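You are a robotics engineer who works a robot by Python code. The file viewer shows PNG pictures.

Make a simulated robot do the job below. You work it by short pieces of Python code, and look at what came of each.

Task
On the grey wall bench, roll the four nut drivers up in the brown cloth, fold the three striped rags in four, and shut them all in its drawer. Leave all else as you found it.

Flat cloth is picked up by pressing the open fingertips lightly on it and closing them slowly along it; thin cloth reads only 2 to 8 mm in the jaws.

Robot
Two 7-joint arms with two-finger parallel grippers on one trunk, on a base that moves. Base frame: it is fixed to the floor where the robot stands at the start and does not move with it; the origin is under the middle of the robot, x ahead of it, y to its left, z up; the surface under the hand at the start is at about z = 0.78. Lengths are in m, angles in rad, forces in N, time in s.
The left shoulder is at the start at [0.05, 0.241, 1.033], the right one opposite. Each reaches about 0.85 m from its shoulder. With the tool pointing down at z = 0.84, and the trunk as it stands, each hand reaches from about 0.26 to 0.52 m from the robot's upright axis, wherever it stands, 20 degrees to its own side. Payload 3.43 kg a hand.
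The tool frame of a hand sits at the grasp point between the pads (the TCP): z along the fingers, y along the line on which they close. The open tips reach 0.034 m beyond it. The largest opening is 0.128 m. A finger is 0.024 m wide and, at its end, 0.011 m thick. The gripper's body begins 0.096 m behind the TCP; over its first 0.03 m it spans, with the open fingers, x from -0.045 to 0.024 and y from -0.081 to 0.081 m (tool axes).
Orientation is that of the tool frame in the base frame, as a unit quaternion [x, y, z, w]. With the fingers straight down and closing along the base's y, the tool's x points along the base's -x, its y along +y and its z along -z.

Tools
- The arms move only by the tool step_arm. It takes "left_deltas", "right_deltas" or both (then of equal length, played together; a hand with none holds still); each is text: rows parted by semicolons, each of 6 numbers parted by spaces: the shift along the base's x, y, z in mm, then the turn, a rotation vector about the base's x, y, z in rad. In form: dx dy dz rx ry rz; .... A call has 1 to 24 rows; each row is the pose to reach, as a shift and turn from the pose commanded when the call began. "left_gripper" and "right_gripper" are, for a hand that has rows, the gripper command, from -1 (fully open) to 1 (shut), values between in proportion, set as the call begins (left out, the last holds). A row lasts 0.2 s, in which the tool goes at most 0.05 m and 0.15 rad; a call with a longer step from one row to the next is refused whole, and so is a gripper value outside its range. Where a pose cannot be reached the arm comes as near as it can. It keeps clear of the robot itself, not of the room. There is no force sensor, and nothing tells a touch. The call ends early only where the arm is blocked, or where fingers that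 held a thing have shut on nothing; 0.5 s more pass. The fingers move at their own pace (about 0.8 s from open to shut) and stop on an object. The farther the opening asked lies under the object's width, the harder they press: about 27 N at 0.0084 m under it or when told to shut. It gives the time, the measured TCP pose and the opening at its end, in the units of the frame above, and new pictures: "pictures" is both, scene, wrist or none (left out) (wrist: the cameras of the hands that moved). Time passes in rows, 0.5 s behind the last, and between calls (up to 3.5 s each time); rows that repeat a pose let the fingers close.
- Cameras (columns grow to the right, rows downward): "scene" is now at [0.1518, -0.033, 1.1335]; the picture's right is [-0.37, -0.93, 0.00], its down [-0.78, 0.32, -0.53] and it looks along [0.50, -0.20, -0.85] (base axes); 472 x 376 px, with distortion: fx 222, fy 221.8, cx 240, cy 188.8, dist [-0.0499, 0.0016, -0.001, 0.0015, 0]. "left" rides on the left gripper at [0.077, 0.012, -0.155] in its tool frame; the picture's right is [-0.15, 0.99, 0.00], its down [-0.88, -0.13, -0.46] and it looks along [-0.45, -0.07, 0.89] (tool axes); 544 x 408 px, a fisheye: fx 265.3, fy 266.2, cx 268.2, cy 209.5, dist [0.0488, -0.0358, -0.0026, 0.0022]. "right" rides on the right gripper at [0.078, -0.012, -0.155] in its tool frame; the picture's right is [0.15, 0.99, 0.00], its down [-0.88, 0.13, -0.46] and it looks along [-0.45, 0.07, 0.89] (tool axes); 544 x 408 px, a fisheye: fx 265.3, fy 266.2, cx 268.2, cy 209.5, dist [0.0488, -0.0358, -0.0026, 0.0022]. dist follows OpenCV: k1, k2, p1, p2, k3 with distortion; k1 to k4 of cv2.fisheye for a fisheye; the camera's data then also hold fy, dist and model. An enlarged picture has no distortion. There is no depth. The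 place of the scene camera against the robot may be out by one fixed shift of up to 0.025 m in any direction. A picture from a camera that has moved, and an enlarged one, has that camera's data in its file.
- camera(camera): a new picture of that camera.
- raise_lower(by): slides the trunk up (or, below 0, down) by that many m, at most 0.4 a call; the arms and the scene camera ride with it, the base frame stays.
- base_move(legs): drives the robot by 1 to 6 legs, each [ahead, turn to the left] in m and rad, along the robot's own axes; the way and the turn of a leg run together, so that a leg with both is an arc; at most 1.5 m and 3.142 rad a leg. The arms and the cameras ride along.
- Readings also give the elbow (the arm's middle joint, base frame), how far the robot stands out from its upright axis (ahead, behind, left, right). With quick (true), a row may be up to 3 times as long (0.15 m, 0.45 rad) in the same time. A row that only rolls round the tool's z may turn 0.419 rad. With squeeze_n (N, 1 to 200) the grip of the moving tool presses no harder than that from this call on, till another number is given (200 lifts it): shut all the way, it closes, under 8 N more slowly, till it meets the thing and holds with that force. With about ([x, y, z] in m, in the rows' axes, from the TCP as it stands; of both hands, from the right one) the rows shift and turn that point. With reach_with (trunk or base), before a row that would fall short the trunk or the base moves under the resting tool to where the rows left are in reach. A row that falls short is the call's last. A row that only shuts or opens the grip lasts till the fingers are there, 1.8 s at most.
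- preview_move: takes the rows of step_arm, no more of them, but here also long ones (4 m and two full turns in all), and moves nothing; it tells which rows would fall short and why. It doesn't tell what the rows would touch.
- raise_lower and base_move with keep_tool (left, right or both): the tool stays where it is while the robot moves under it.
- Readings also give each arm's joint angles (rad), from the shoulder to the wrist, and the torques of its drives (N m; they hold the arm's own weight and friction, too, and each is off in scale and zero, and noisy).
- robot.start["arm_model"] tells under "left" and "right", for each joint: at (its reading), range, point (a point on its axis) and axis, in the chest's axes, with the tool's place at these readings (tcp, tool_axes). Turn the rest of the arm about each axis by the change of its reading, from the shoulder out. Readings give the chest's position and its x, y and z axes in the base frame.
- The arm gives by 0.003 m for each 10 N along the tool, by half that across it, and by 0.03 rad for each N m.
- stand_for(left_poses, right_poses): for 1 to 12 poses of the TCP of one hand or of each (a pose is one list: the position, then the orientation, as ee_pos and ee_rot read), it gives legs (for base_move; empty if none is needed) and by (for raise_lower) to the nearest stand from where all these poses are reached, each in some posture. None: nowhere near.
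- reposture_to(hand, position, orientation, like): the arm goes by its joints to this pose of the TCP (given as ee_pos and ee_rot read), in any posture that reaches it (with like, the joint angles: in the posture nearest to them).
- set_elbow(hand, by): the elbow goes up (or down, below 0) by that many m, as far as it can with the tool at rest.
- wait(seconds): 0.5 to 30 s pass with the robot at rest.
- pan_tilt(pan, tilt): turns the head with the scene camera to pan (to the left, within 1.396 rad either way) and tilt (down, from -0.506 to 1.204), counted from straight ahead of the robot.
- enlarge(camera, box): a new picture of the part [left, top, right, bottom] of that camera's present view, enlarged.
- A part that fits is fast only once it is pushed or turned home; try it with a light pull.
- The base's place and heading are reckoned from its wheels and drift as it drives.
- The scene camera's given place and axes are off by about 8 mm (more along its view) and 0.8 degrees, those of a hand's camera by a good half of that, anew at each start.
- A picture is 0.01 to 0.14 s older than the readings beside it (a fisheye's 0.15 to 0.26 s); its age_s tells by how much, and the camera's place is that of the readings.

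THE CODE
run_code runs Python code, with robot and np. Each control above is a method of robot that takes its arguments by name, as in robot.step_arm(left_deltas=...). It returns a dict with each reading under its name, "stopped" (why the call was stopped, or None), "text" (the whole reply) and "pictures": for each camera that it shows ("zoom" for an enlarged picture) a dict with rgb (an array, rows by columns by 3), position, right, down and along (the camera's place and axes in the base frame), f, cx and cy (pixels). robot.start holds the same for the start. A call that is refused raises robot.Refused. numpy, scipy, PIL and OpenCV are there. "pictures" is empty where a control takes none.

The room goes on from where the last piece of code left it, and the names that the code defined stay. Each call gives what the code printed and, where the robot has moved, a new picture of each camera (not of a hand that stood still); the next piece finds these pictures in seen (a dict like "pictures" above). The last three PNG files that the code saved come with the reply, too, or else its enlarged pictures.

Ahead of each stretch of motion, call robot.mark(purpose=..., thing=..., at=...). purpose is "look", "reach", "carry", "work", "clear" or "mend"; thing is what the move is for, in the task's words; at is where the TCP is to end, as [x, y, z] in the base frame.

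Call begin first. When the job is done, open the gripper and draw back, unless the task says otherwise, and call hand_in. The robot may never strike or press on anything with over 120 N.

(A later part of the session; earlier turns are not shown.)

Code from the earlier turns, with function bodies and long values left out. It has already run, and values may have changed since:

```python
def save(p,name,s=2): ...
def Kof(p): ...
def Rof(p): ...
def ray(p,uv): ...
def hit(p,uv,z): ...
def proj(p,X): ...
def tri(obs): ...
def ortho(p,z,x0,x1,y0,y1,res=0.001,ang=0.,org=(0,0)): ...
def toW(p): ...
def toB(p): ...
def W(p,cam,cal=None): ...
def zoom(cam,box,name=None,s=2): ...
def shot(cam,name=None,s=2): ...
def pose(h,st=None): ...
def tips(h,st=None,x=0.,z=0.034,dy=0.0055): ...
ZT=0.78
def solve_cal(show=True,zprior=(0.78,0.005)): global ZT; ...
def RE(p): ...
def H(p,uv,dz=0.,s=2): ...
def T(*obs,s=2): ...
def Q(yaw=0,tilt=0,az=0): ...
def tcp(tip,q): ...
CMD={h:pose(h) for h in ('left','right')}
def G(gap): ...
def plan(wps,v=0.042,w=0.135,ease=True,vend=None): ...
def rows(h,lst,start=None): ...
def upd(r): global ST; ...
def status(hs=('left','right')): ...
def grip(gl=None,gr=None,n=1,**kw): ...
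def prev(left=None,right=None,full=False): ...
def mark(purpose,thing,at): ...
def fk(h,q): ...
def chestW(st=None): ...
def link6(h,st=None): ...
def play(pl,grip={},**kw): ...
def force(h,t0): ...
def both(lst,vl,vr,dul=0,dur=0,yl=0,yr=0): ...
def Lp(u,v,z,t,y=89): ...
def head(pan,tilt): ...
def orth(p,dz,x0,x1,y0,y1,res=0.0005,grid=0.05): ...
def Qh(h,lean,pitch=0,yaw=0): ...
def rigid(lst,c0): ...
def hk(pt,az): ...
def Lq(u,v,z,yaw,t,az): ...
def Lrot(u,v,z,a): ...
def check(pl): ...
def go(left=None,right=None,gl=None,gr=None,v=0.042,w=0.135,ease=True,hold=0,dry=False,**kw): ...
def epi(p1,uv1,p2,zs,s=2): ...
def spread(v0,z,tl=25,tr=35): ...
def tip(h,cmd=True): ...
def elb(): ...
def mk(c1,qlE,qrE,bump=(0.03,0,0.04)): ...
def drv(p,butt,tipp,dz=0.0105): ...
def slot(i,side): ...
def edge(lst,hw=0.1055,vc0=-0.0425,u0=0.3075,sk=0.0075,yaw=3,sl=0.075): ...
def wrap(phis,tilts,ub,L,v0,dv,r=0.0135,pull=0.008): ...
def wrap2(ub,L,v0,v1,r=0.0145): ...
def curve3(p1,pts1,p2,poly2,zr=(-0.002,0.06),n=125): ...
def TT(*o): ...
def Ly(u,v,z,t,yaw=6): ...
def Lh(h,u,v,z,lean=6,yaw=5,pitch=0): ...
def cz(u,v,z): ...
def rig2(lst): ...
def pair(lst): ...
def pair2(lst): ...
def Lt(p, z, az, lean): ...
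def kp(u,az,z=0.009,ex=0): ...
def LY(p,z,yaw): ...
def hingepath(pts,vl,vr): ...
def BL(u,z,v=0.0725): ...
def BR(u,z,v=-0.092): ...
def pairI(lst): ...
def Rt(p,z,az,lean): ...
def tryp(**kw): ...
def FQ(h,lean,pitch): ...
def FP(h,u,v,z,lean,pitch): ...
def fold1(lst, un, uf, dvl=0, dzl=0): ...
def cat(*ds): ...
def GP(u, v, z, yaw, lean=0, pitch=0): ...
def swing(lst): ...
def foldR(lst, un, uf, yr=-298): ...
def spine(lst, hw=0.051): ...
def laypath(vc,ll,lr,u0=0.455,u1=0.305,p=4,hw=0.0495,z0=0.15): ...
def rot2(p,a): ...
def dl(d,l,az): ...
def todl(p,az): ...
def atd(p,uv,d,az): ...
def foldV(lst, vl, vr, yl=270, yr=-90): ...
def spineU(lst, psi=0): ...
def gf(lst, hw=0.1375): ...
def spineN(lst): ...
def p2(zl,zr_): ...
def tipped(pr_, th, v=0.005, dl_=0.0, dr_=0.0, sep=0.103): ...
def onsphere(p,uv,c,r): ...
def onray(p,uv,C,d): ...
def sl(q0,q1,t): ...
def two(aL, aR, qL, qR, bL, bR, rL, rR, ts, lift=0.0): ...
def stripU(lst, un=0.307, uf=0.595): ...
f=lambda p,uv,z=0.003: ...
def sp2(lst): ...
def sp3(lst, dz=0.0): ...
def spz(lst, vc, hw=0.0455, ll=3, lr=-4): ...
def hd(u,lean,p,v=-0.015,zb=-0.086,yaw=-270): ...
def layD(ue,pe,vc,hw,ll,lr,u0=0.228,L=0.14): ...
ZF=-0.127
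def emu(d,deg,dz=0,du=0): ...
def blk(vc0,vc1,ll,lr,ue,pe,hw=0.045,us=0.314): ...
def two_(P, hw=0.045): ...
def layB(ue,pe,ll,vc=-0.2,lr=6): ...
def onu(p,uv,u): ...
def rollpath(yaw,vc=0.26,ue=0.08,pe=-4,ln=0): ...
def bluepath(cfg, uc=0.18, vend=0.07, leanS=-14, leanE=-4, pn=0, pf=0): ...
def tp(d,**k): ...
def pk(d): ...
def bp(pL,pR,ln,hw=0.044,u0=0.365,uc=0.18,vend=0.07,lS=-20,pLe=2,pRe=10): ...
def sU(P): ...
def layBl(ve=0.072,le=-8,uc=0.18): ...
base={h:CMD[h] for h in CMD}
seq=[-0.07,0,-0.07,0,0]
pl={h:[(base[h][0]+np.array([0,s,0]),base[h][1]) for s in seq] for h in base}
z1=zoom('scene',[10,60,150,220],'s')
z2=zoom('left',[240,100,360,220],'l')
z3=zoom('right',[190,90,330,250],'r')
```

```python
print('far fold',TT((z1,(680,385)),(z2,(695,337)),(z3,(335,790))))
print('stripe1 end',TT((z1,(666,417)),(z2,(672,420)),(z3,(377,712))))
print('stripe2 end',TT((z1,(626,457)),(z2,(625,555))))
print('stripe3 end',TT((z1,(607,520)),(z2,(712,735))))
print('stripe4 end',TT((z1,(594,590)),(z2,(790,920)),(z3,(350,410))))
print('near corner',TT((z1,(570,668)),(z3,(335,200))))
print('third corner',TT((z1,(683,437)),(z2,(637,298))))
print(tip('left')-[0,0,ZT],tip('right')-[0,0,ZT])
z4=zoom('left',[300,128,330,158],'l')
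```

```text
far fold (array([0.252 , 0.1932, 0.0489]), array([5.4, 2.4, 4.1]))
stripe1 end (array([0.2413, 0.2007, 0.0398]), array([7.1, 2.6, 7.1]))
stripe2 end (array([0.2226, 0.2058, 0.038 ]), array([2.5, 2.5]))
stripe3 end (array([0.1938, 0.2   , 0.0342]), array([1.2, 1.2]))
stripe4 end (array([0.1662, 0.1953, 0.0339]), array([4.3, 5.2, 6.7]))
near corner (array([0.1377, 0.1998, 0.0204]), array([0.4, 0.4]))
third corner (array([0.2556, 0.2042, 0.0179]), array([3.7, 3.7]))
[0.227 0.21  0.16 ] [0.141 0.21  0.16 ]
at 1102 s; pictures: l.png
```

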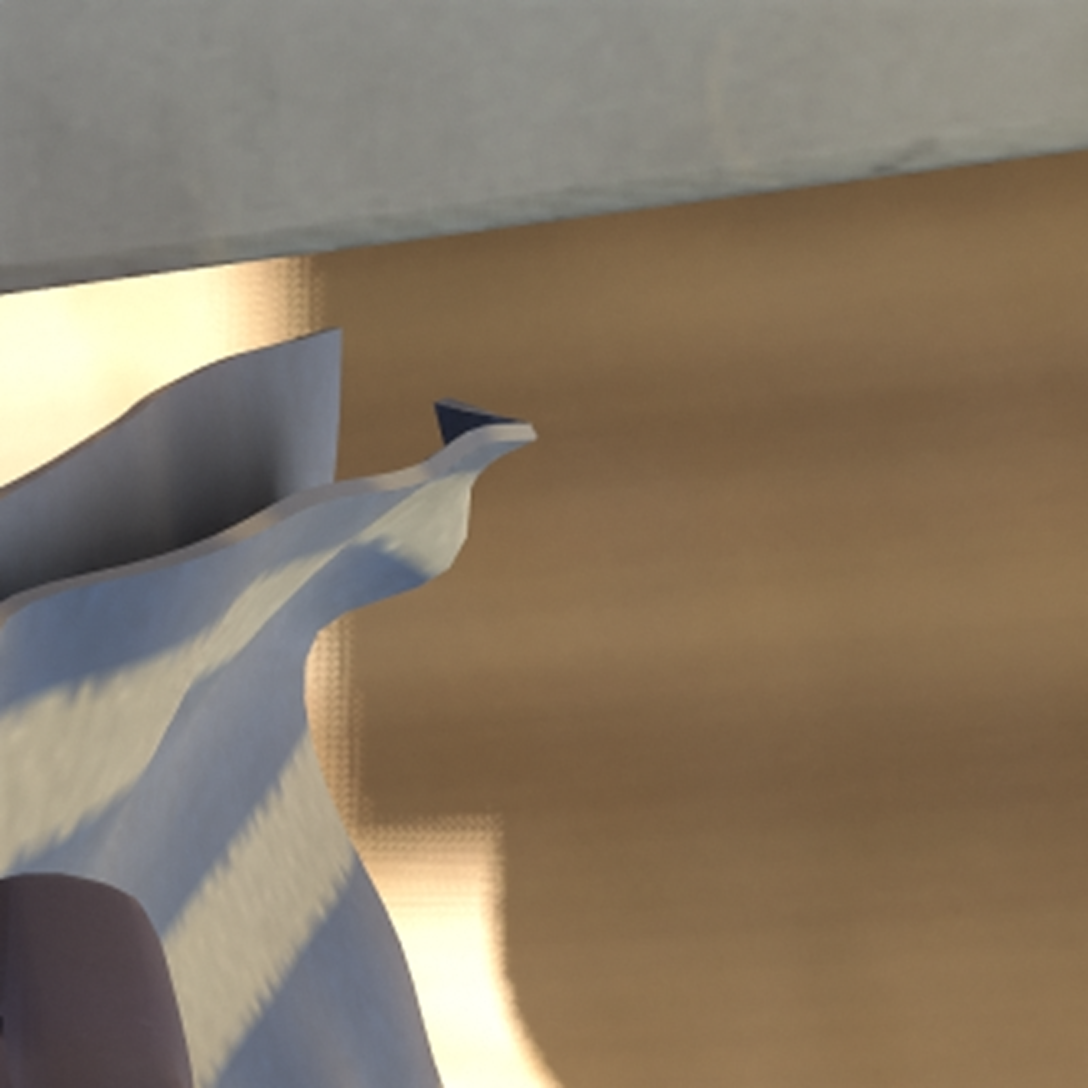

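```python
d=cat(sU([(0.18,0.226,0.125,-20,8.5,16.5),(0.183,0.233,ZF+0.185,-20,8.5,16.5)]),layBl(ve=0.073,le=-9,uc=0.187))
print(tp(d,v=0.02))
mark('carry','blue striped rag',[0.187,0.073,ZT+ZF+0.016])
go(**d,v=0.02)
status()
ps=shot('scene','s');pl_=shot('left','l'); pr_=shot('right','r')
```

```text
OK
left pos [0.226  0.0674 0.7009] err mm [ 1.  -0.3  0.1] rot err 0.004 gap 0.0036 q [1.929, 0.216, -2.08, 1.751, -1.45, 1.237, 1.424]
right pos [0.1331 0.0676 0.6995] err mm [-1.2 -0.3 -0.3] rot err 0.009 gap 0.004 q [1.761, 0.079, -1.85, 2.004, -1.854, 1.222, -1.103]
t 1105.9 chest z 0.9614
at 1106 s; pictures: scene, right, left, s.png, l.png, r.png
```

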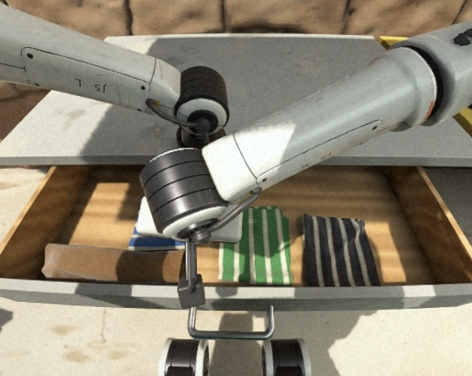

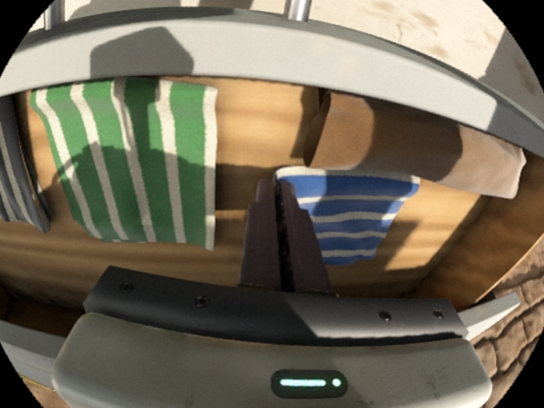

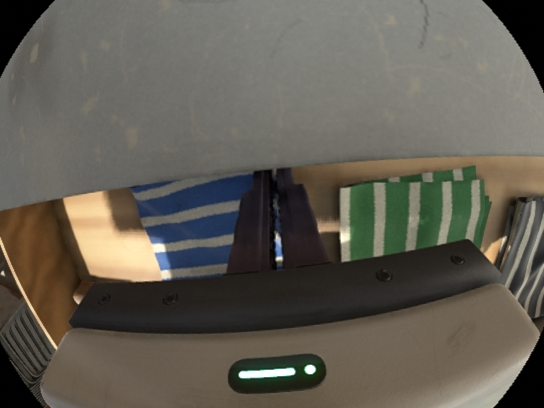

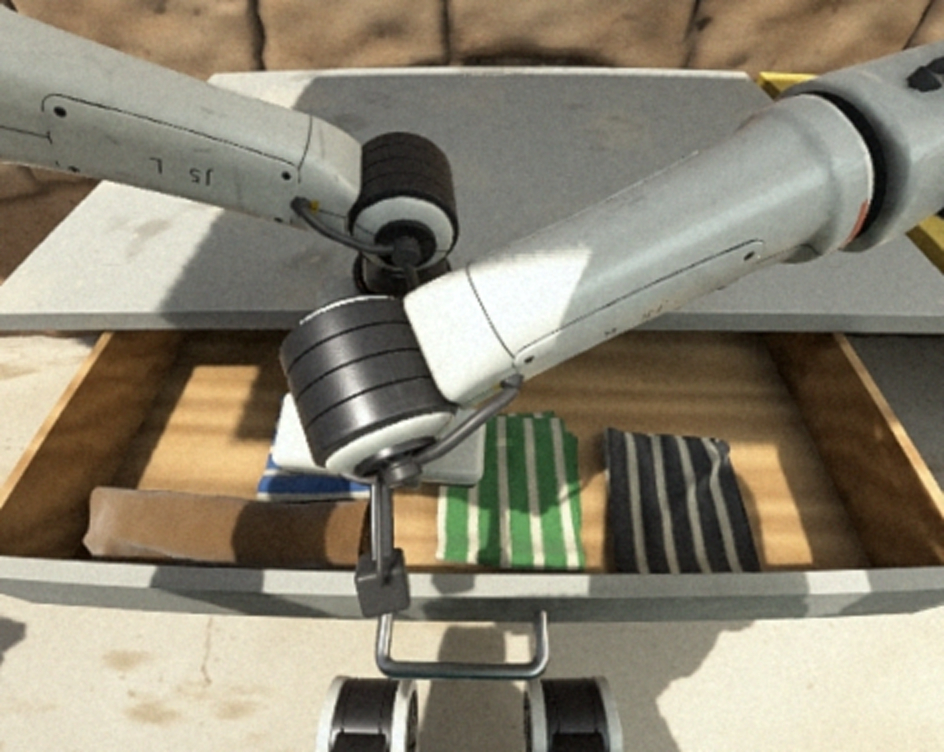

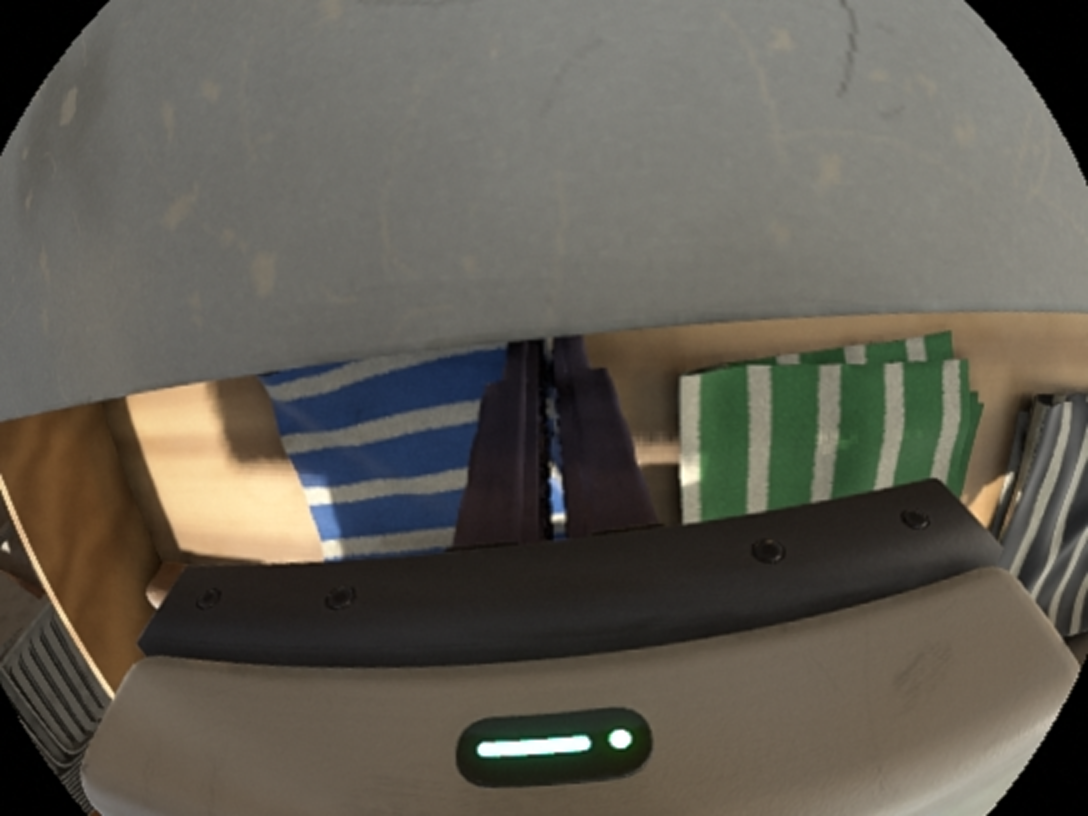

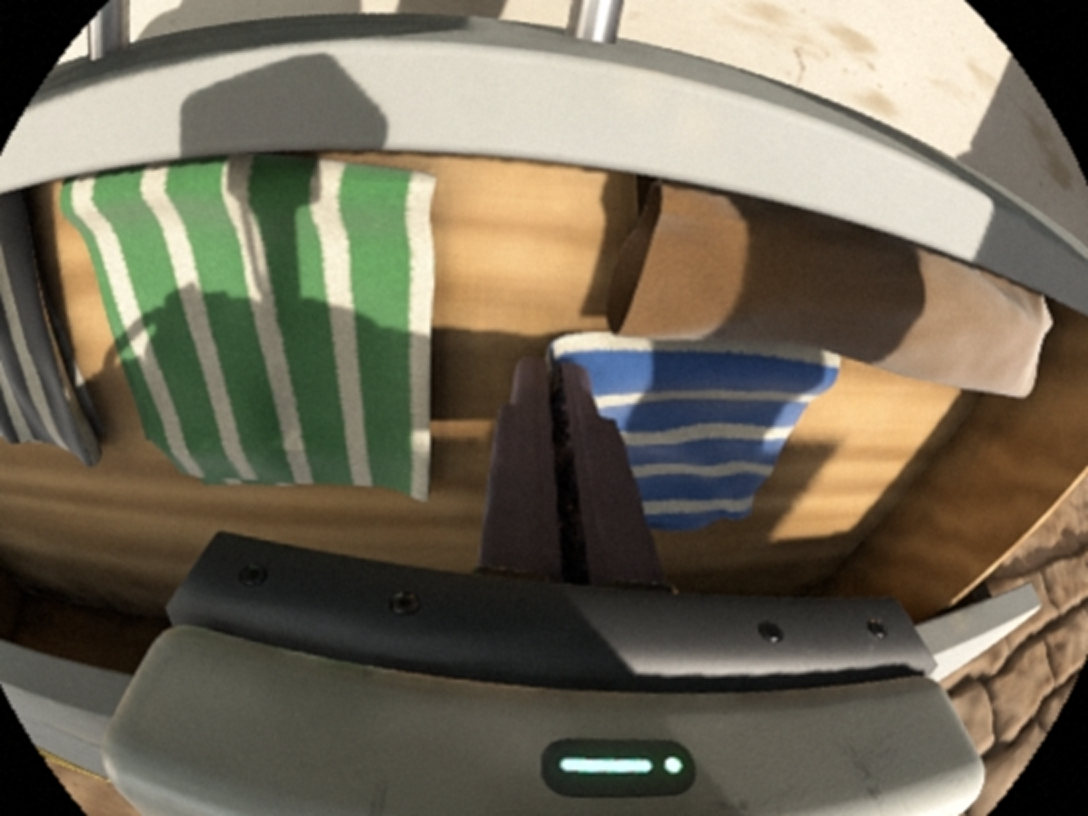

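```python
zr0=zoom('right',[300,150,440,290],'r0')
print('left end',[f(pr_,uv,ZF+0.008) for uv in [(838,360),(748,515),(700,530)]])
d=sU([(0.187,0.066,ZF+0.018,-9,8.5,16.5)])
mark('clear','blue striped rag',[0.187,0.066,ZT+ZF+0.018])
go(**d,gl=0.024,gr=0.024,v=0.005,hold=2)
status()
zl=zoom('left',[200,140,360,280],'l'); zr=zoom('right',[200,130,360,290],'r')
```

```text
left end [array([0.1254, 0.2121]), array([0.2486, 0.2183]), array([0.2619, 0.1892])]
left pos [0.2262 0.0609 0.7026] err mm [ 1.3  0.2 -0.2] rot err 0.004 gap 0.0238 q [1.929, 0.199, -2.072, 1.735, -1.443, 1.244, 1.428]
right pos [0.1333 0.0607 0.7015] err mm [-1.  -0.2 -0.3] rot err 0.009 gap 0.0241 q [1.768, 0.103, -1.85, 2.026, -1.852, 1.222, -1.105]
t 1106.7 chest z 0.9614
at 1107 s; pictures: scene, right, left, r0.png, l.png, r.png
```

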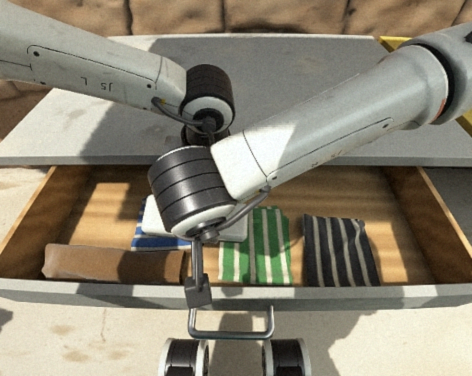

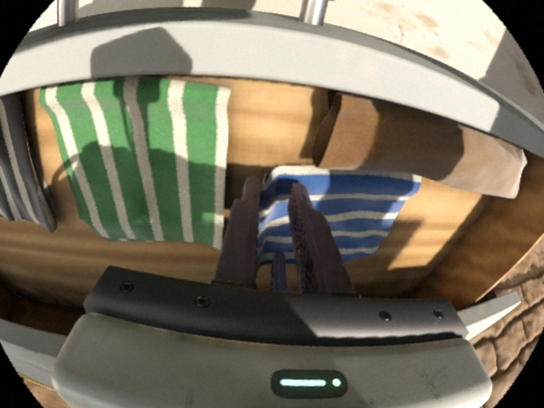

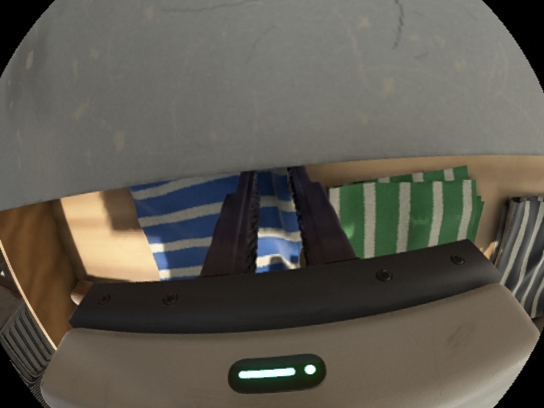

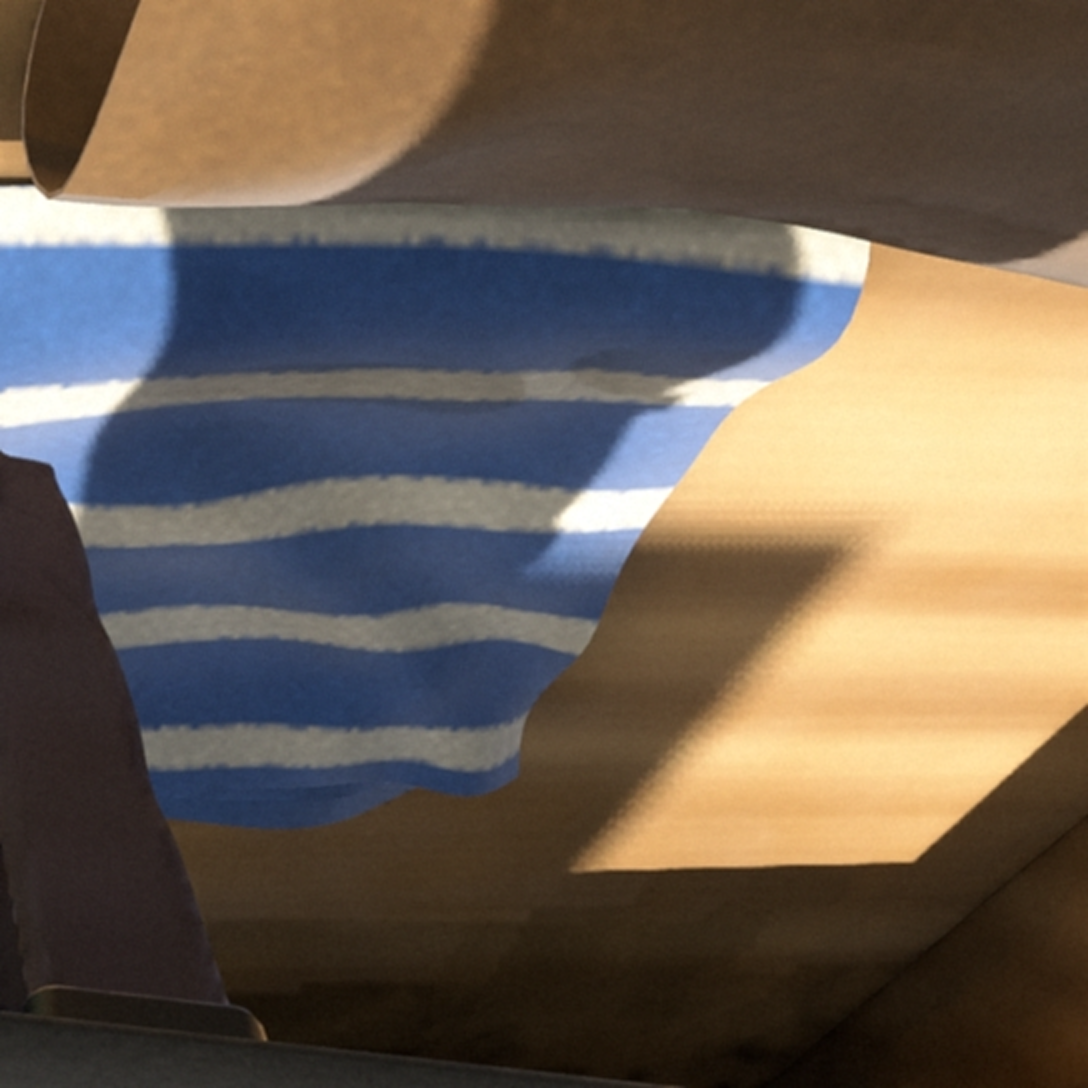

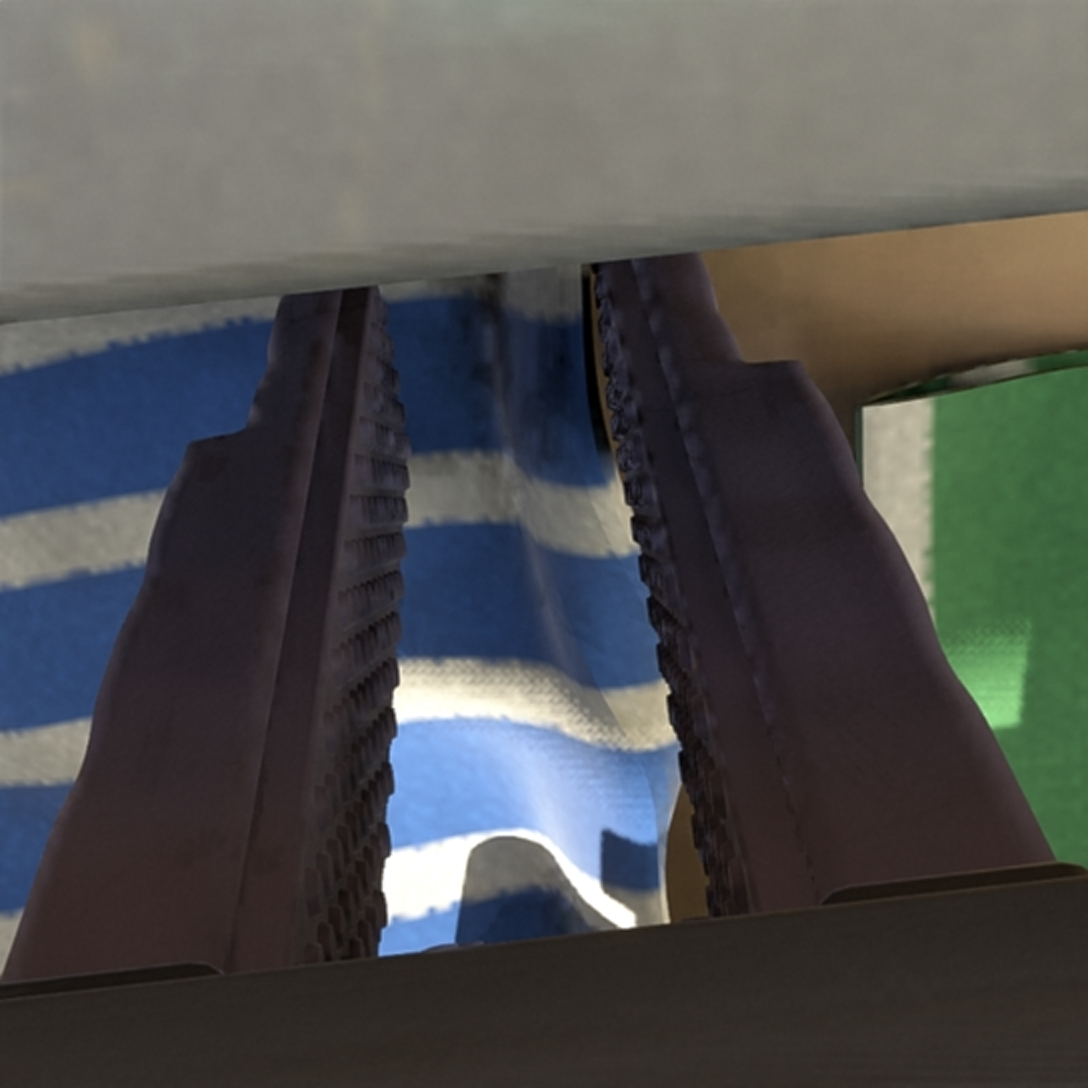

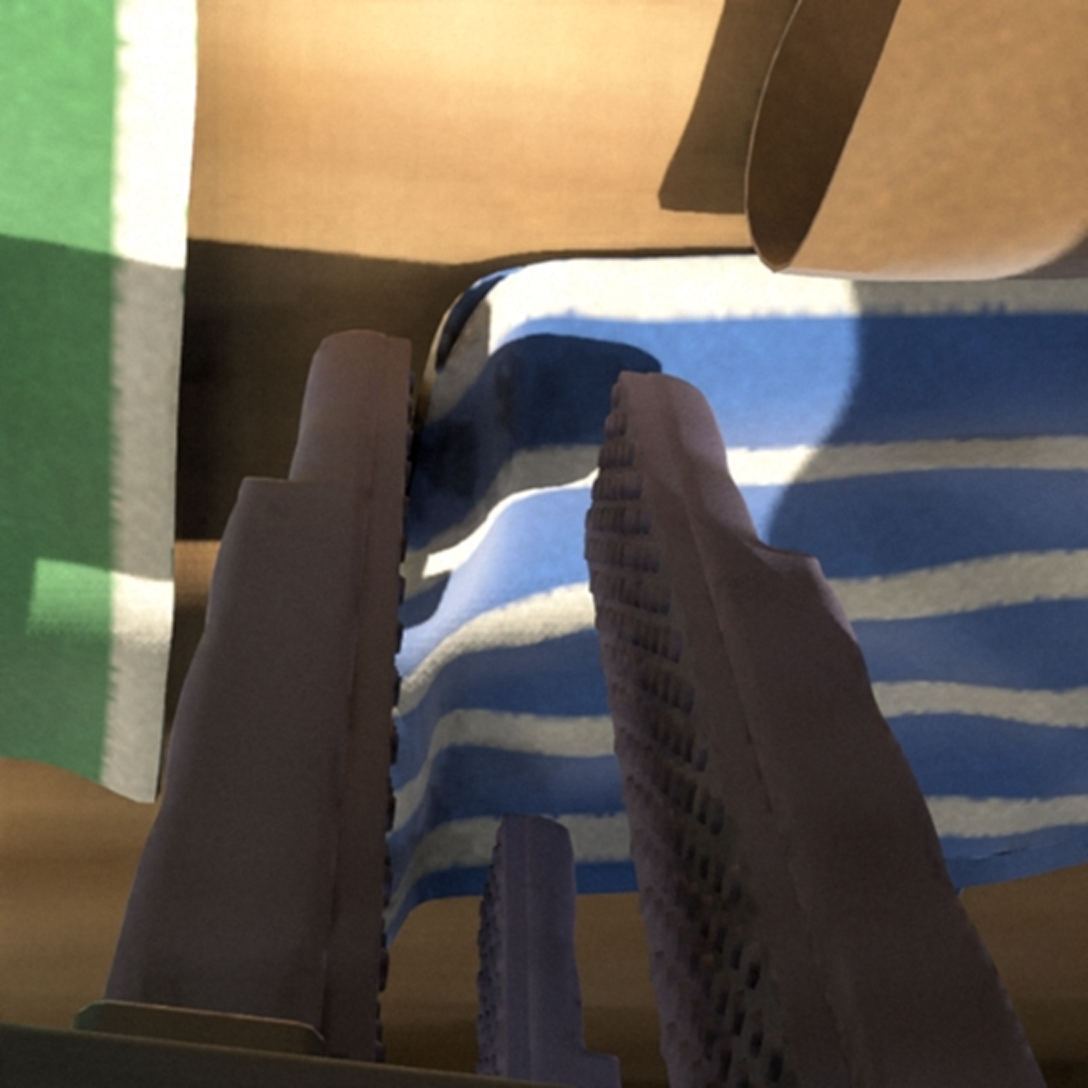

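```python
d=sU([(0.187,0.054,ZF+0.023,-9,8.5,16.5),(0.186,0.043,ZF+0.036,-8,8.5,16.5),(0.178,0.036,ZF+0.075,-6,8.5,16.5)])
print(tp(d,v=0.012))
mark('clear','blue striped rag',[0.178,0.036,ZT+ZF+0.075])
go(**d,v=[0.008,0.012,0.025])
status()
pl_=shot('left','l'); pr_=shot('right','r'); zr=zoom('right',[250,110,450,270],'r2')
```

```text
OK
left pos [0.217  0.0326 0.7601] err mm [1.  0.1 0.1] rot err 0.001 gap 0.0238 q [2.005, 0.195, -1.96, 1.735, -1.347, 1.312, 1.424]
right pos [0.124  0.0325 0.7595] err mm [-1.4 -0.1  0.5] rot err 0.010 gap 0.0241 q [1.888, 0.18, -1.742, 2.107, -1.676, 1.325, -1.162]
t 1108.3 chest z 0.9614
at 1108 s; pictures: scene, right, left, l.png, r.png, r2.png
```

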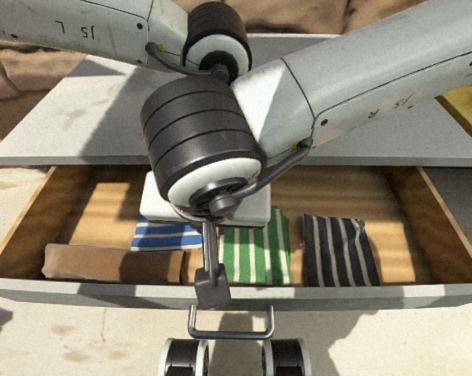

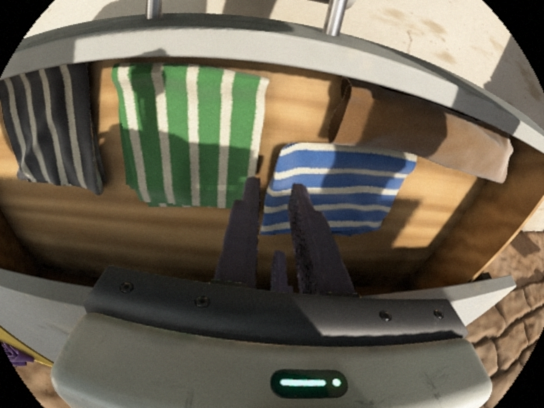

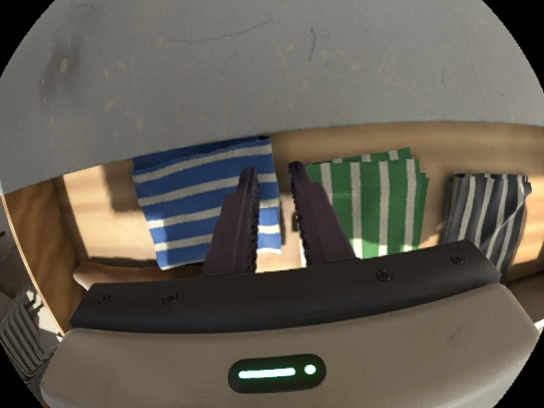

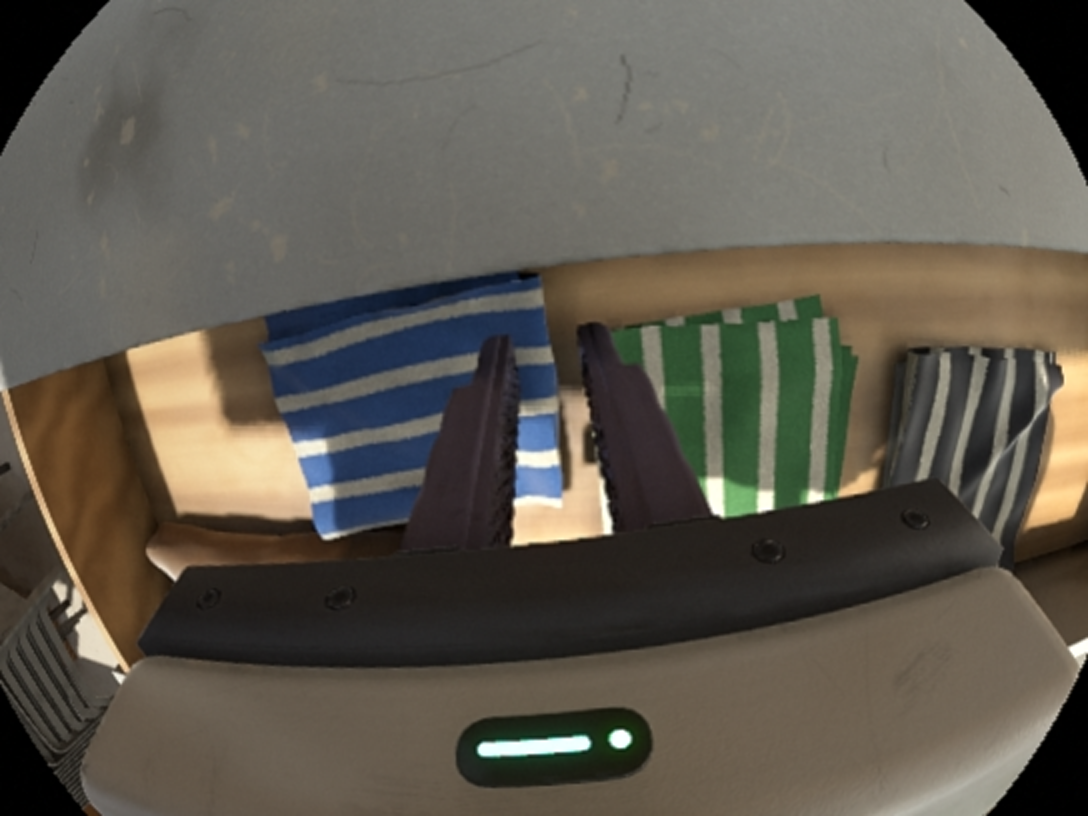

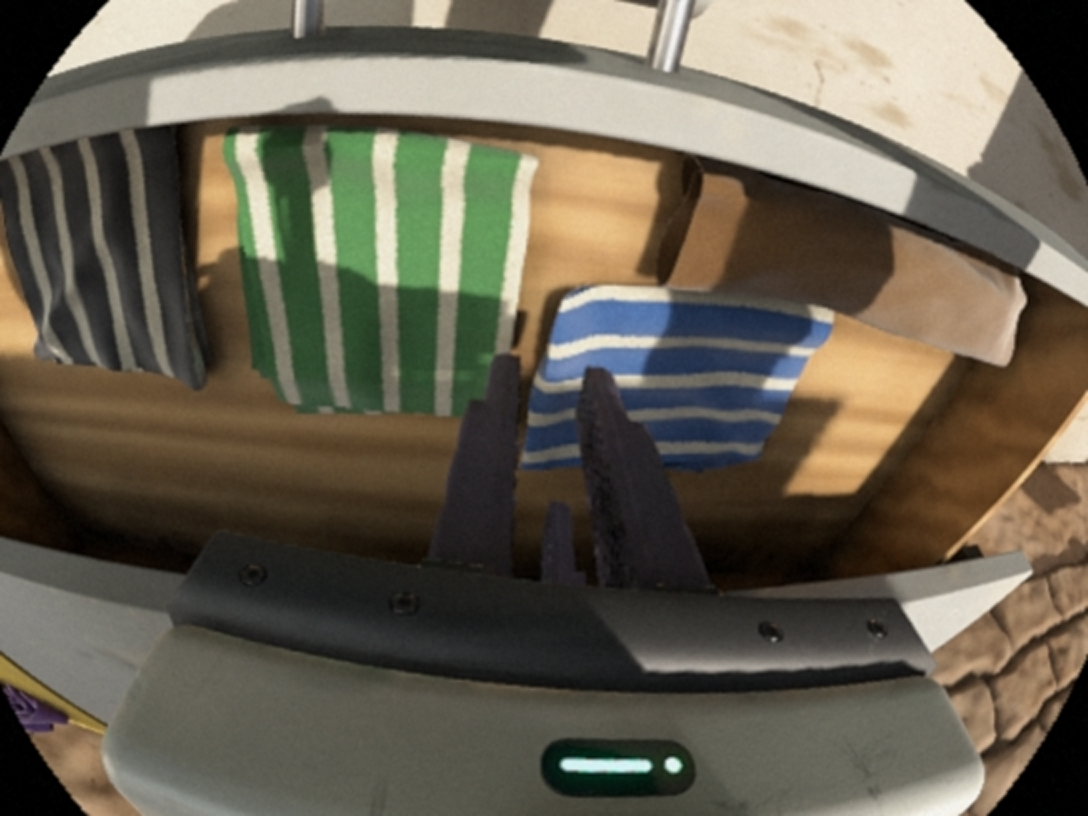

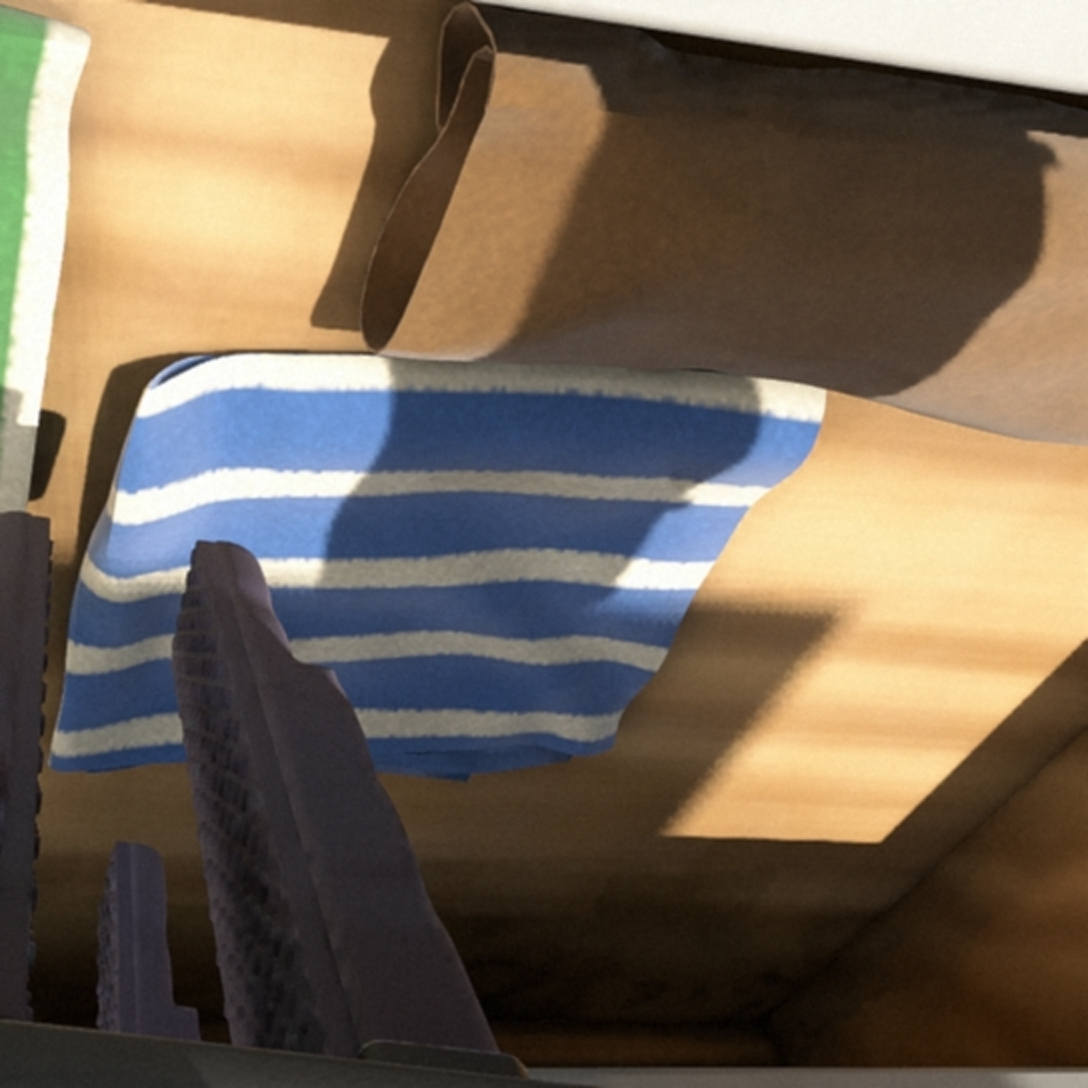

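```python
for z in (0.002,0.007,0.012):
    print(z,[f(zr,uv,ZF+z) for uv in [(612,745),(570,757),(468,778),(825,395),(52,768),(138,415)]])
print('top far corner',TT((zr,(612,745)),(pl_,(262,346))),'near',TT((zr,(826,400)),(pl_,(323,537))))
print('spine',TT((zr,(52,768)),(pl_,(540,278))),TT((zr,(138,415)),(pl_,(562,498))),TT((zr,(85,565)),(pl_,(557,404))))
z1=zoom('left',[120,120,290,280],'l'); z2=zoom('left',[380,130,544,294],'l2'); z3=zoom('right',[0,50,170,220],'r')
```

```text
0.002 [array([0.2489, 0.2187]), array([0.2553, 0.2075]), array([0.2673, 0.1782]), array([0.1237, 0.2121]), array([0.2705, 0.0461]), array([0.1454, 0.0501])]
0.007 [array([0.2435, 0.2139]), array([0.2498, 0.203 ]), array([0.2615, 0.1744]), array([0.121 , 0.2074]), array([0.2646, 0.0451]), array([0.1422, 0.049 ])]
0.012 [array([0.2381, 0.2092]), array([0.2442, 0.1985]), array([0.2557, 0.1705]), array([0.1184, 0.2028]), array([0.2587, 0.0441]), array([0.1391, 0.0479])]
top far corner (array([ 0.237 ,  0.2087, -0.1137]), array([0.5, 0.5])) near (array([ 0.1159,  0.1992, -0.1074]), array([1.7, 1.7]))
spine (array([ 0.2478,  0.0429, -0.1057]), array([0.7, 0.7])) (array([ 0.1339,  0.0473, -0.1067]), array([1.2, 1.2])) (array([ 0.183 ,  0.0441, -0.1156]), array([1.4, 1.4]))
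at 1108 s; pictures: l.png, l2.png, r.png
```

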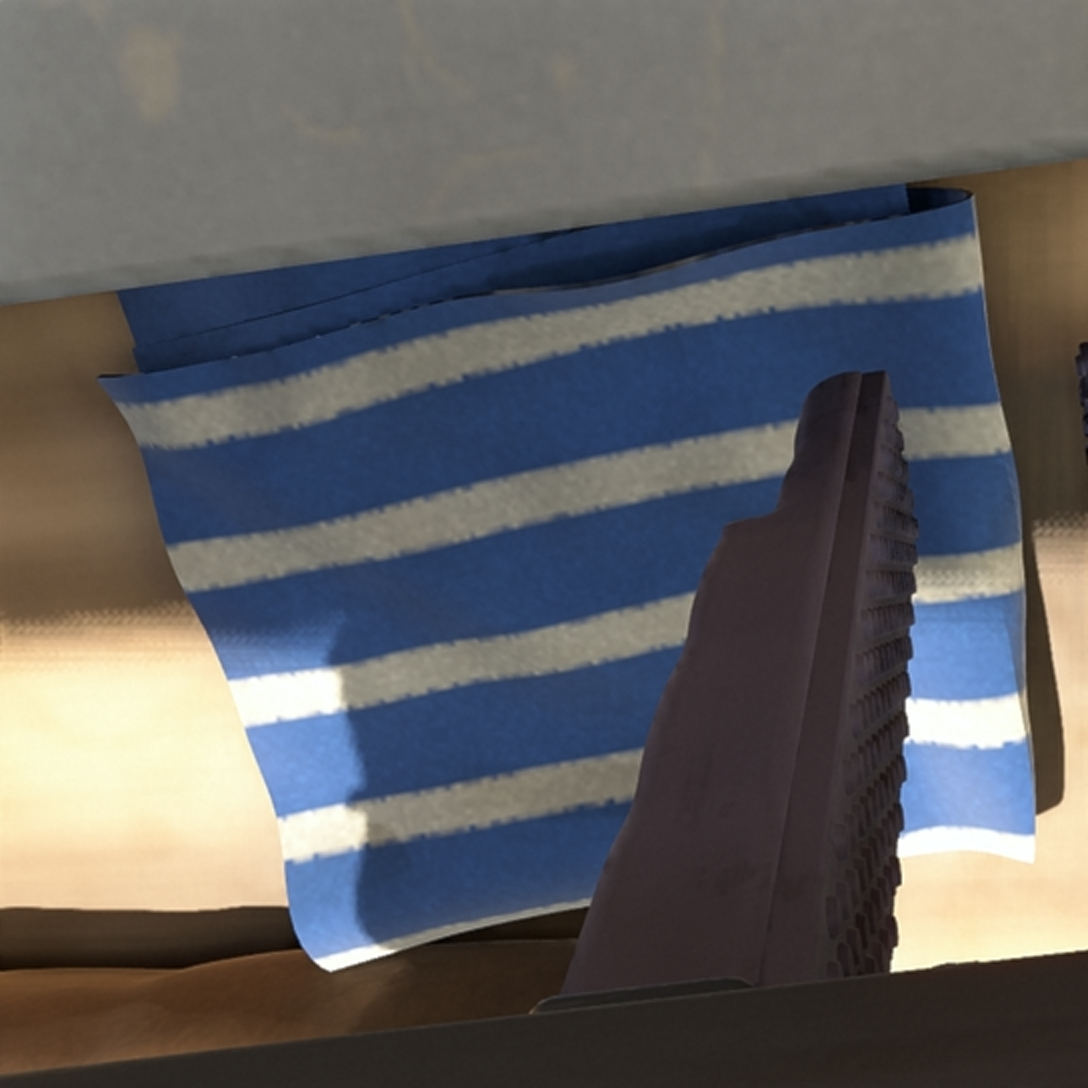

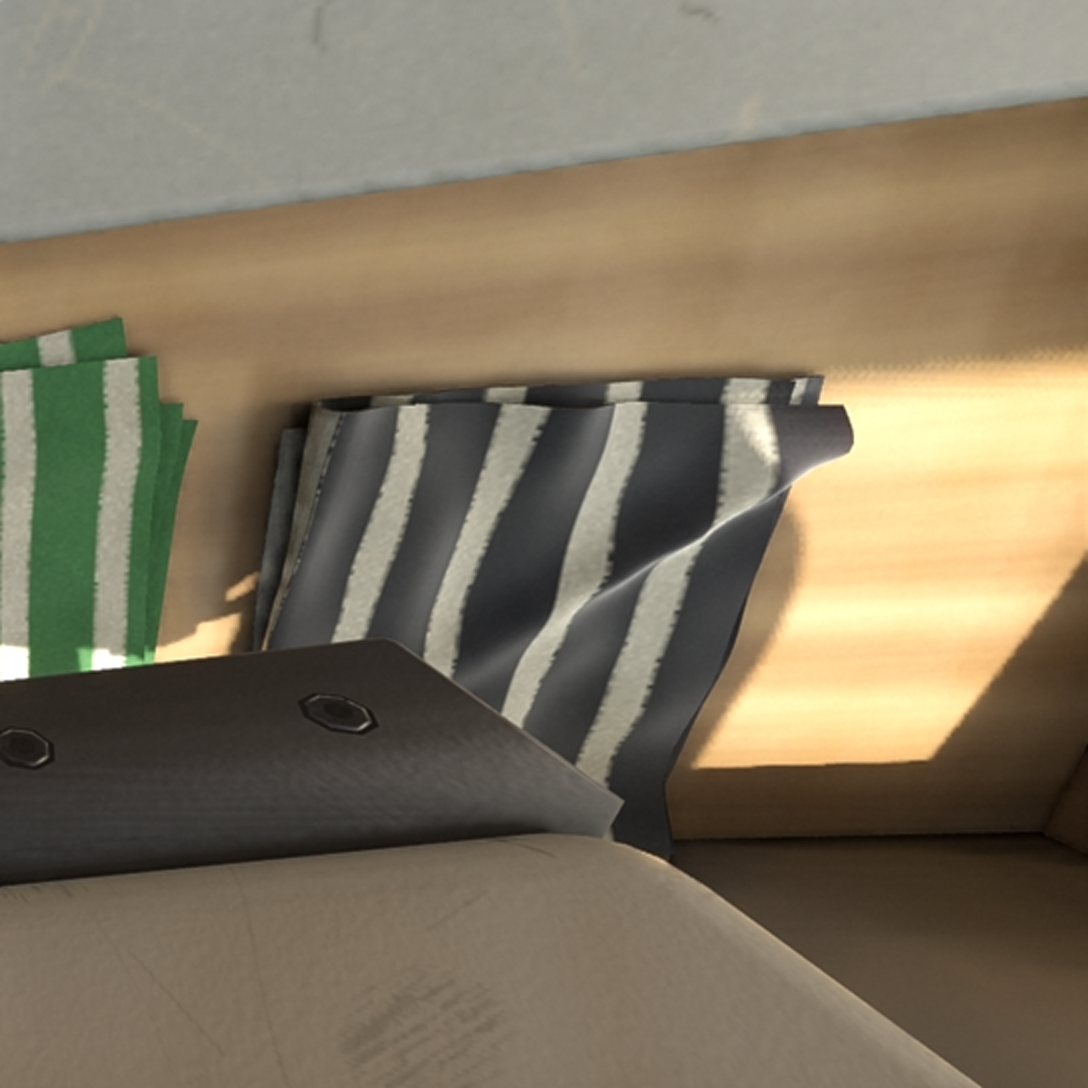

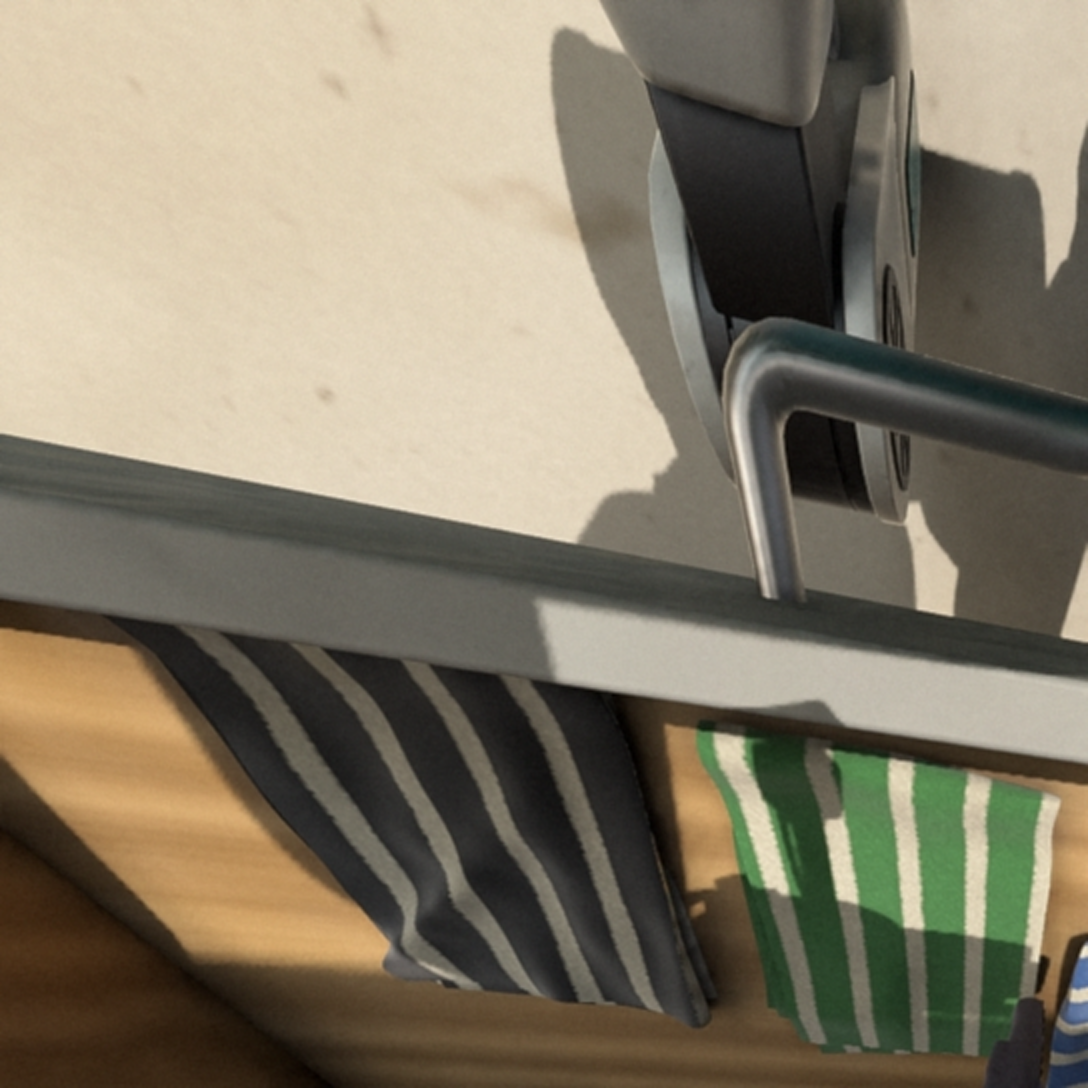

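```python
print('black ridge',TT((z2,(852,445)),(z3,(385,962))))
def hl(u,lean,p,v=0.015,zb=-0.086): return hd(u,lean,p,v=v,zb=zb,yaw=270)
app=dict(left=[GP(0.205,0.06,0.0,188,-4,6),GP(0.16,0.11,0.04,220,0,0),GP(0.06,0.07,0.025,255,4,-6),hl(-0.02,8,-10,v=0.014,zb=0.0)],
         right=[GP(0.135,0.0,0.005,0,-5,14),GP(0.145,-0.13,0.06,-5,-2,10),GP(0.16,-0.24,0.09,-10,0,8),GP(0.17,-0.29,0.10,-12,0,8)])
rest=[hl(-0.024,13,-8.5,v=0.012,zb=-0.056),hl(-0.024,21,-8.5),hl(0.07,12,-7),hl(0.15,5,-3),hl(0.2235,3,10)]
print(tp(app))
print(pk(cat(app,dict(left=rest,right=[app['right'][-1]]*len(rest)))))
```

```text
black ridge (array([ 0.1688, -0.2718, -0.1081]), array([0.2, 0.2]))
OK
OK
at 1108 s; pictures: scene
```

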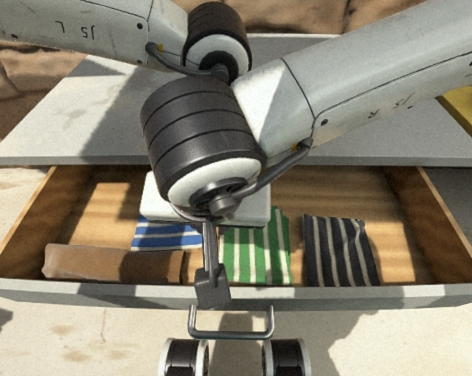

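```python
mark('reach','drawer handle of the grey wall bench',[-0.02,0.014,ZT])
go(**app,gl=0.028,gr=0.06,v=0.038)
status(); elb()
ps=shot('scene','s');pl_=shot('left','l'); pr_=shot('right','r')
```

```text
left pos [-0.0165  0.0168  0.7945] err mm [ 0.6  0.5 -0.7] rot err 0.003 gap 0.0277 q [2.52, 0.209, -2.07, 2.316, -0.627, 0.752, 3.011]
right pos [ 0.1645 -0.29    0.9122] err mm [-0.7 -0.  -0. ] rot err 0.008 gap 0.0601 q [2.11, 1.136, -1.557, 2.03, -1.25, 1.824, -1.984]
t 1111.9 chest z 0.9612
elbows [0.0141 0.2896 1.205 ] [-0.0408 -0.5131  1.038 ]
at 1112 s; pictures: scene, right, left, s.png, l.png, r.png
```

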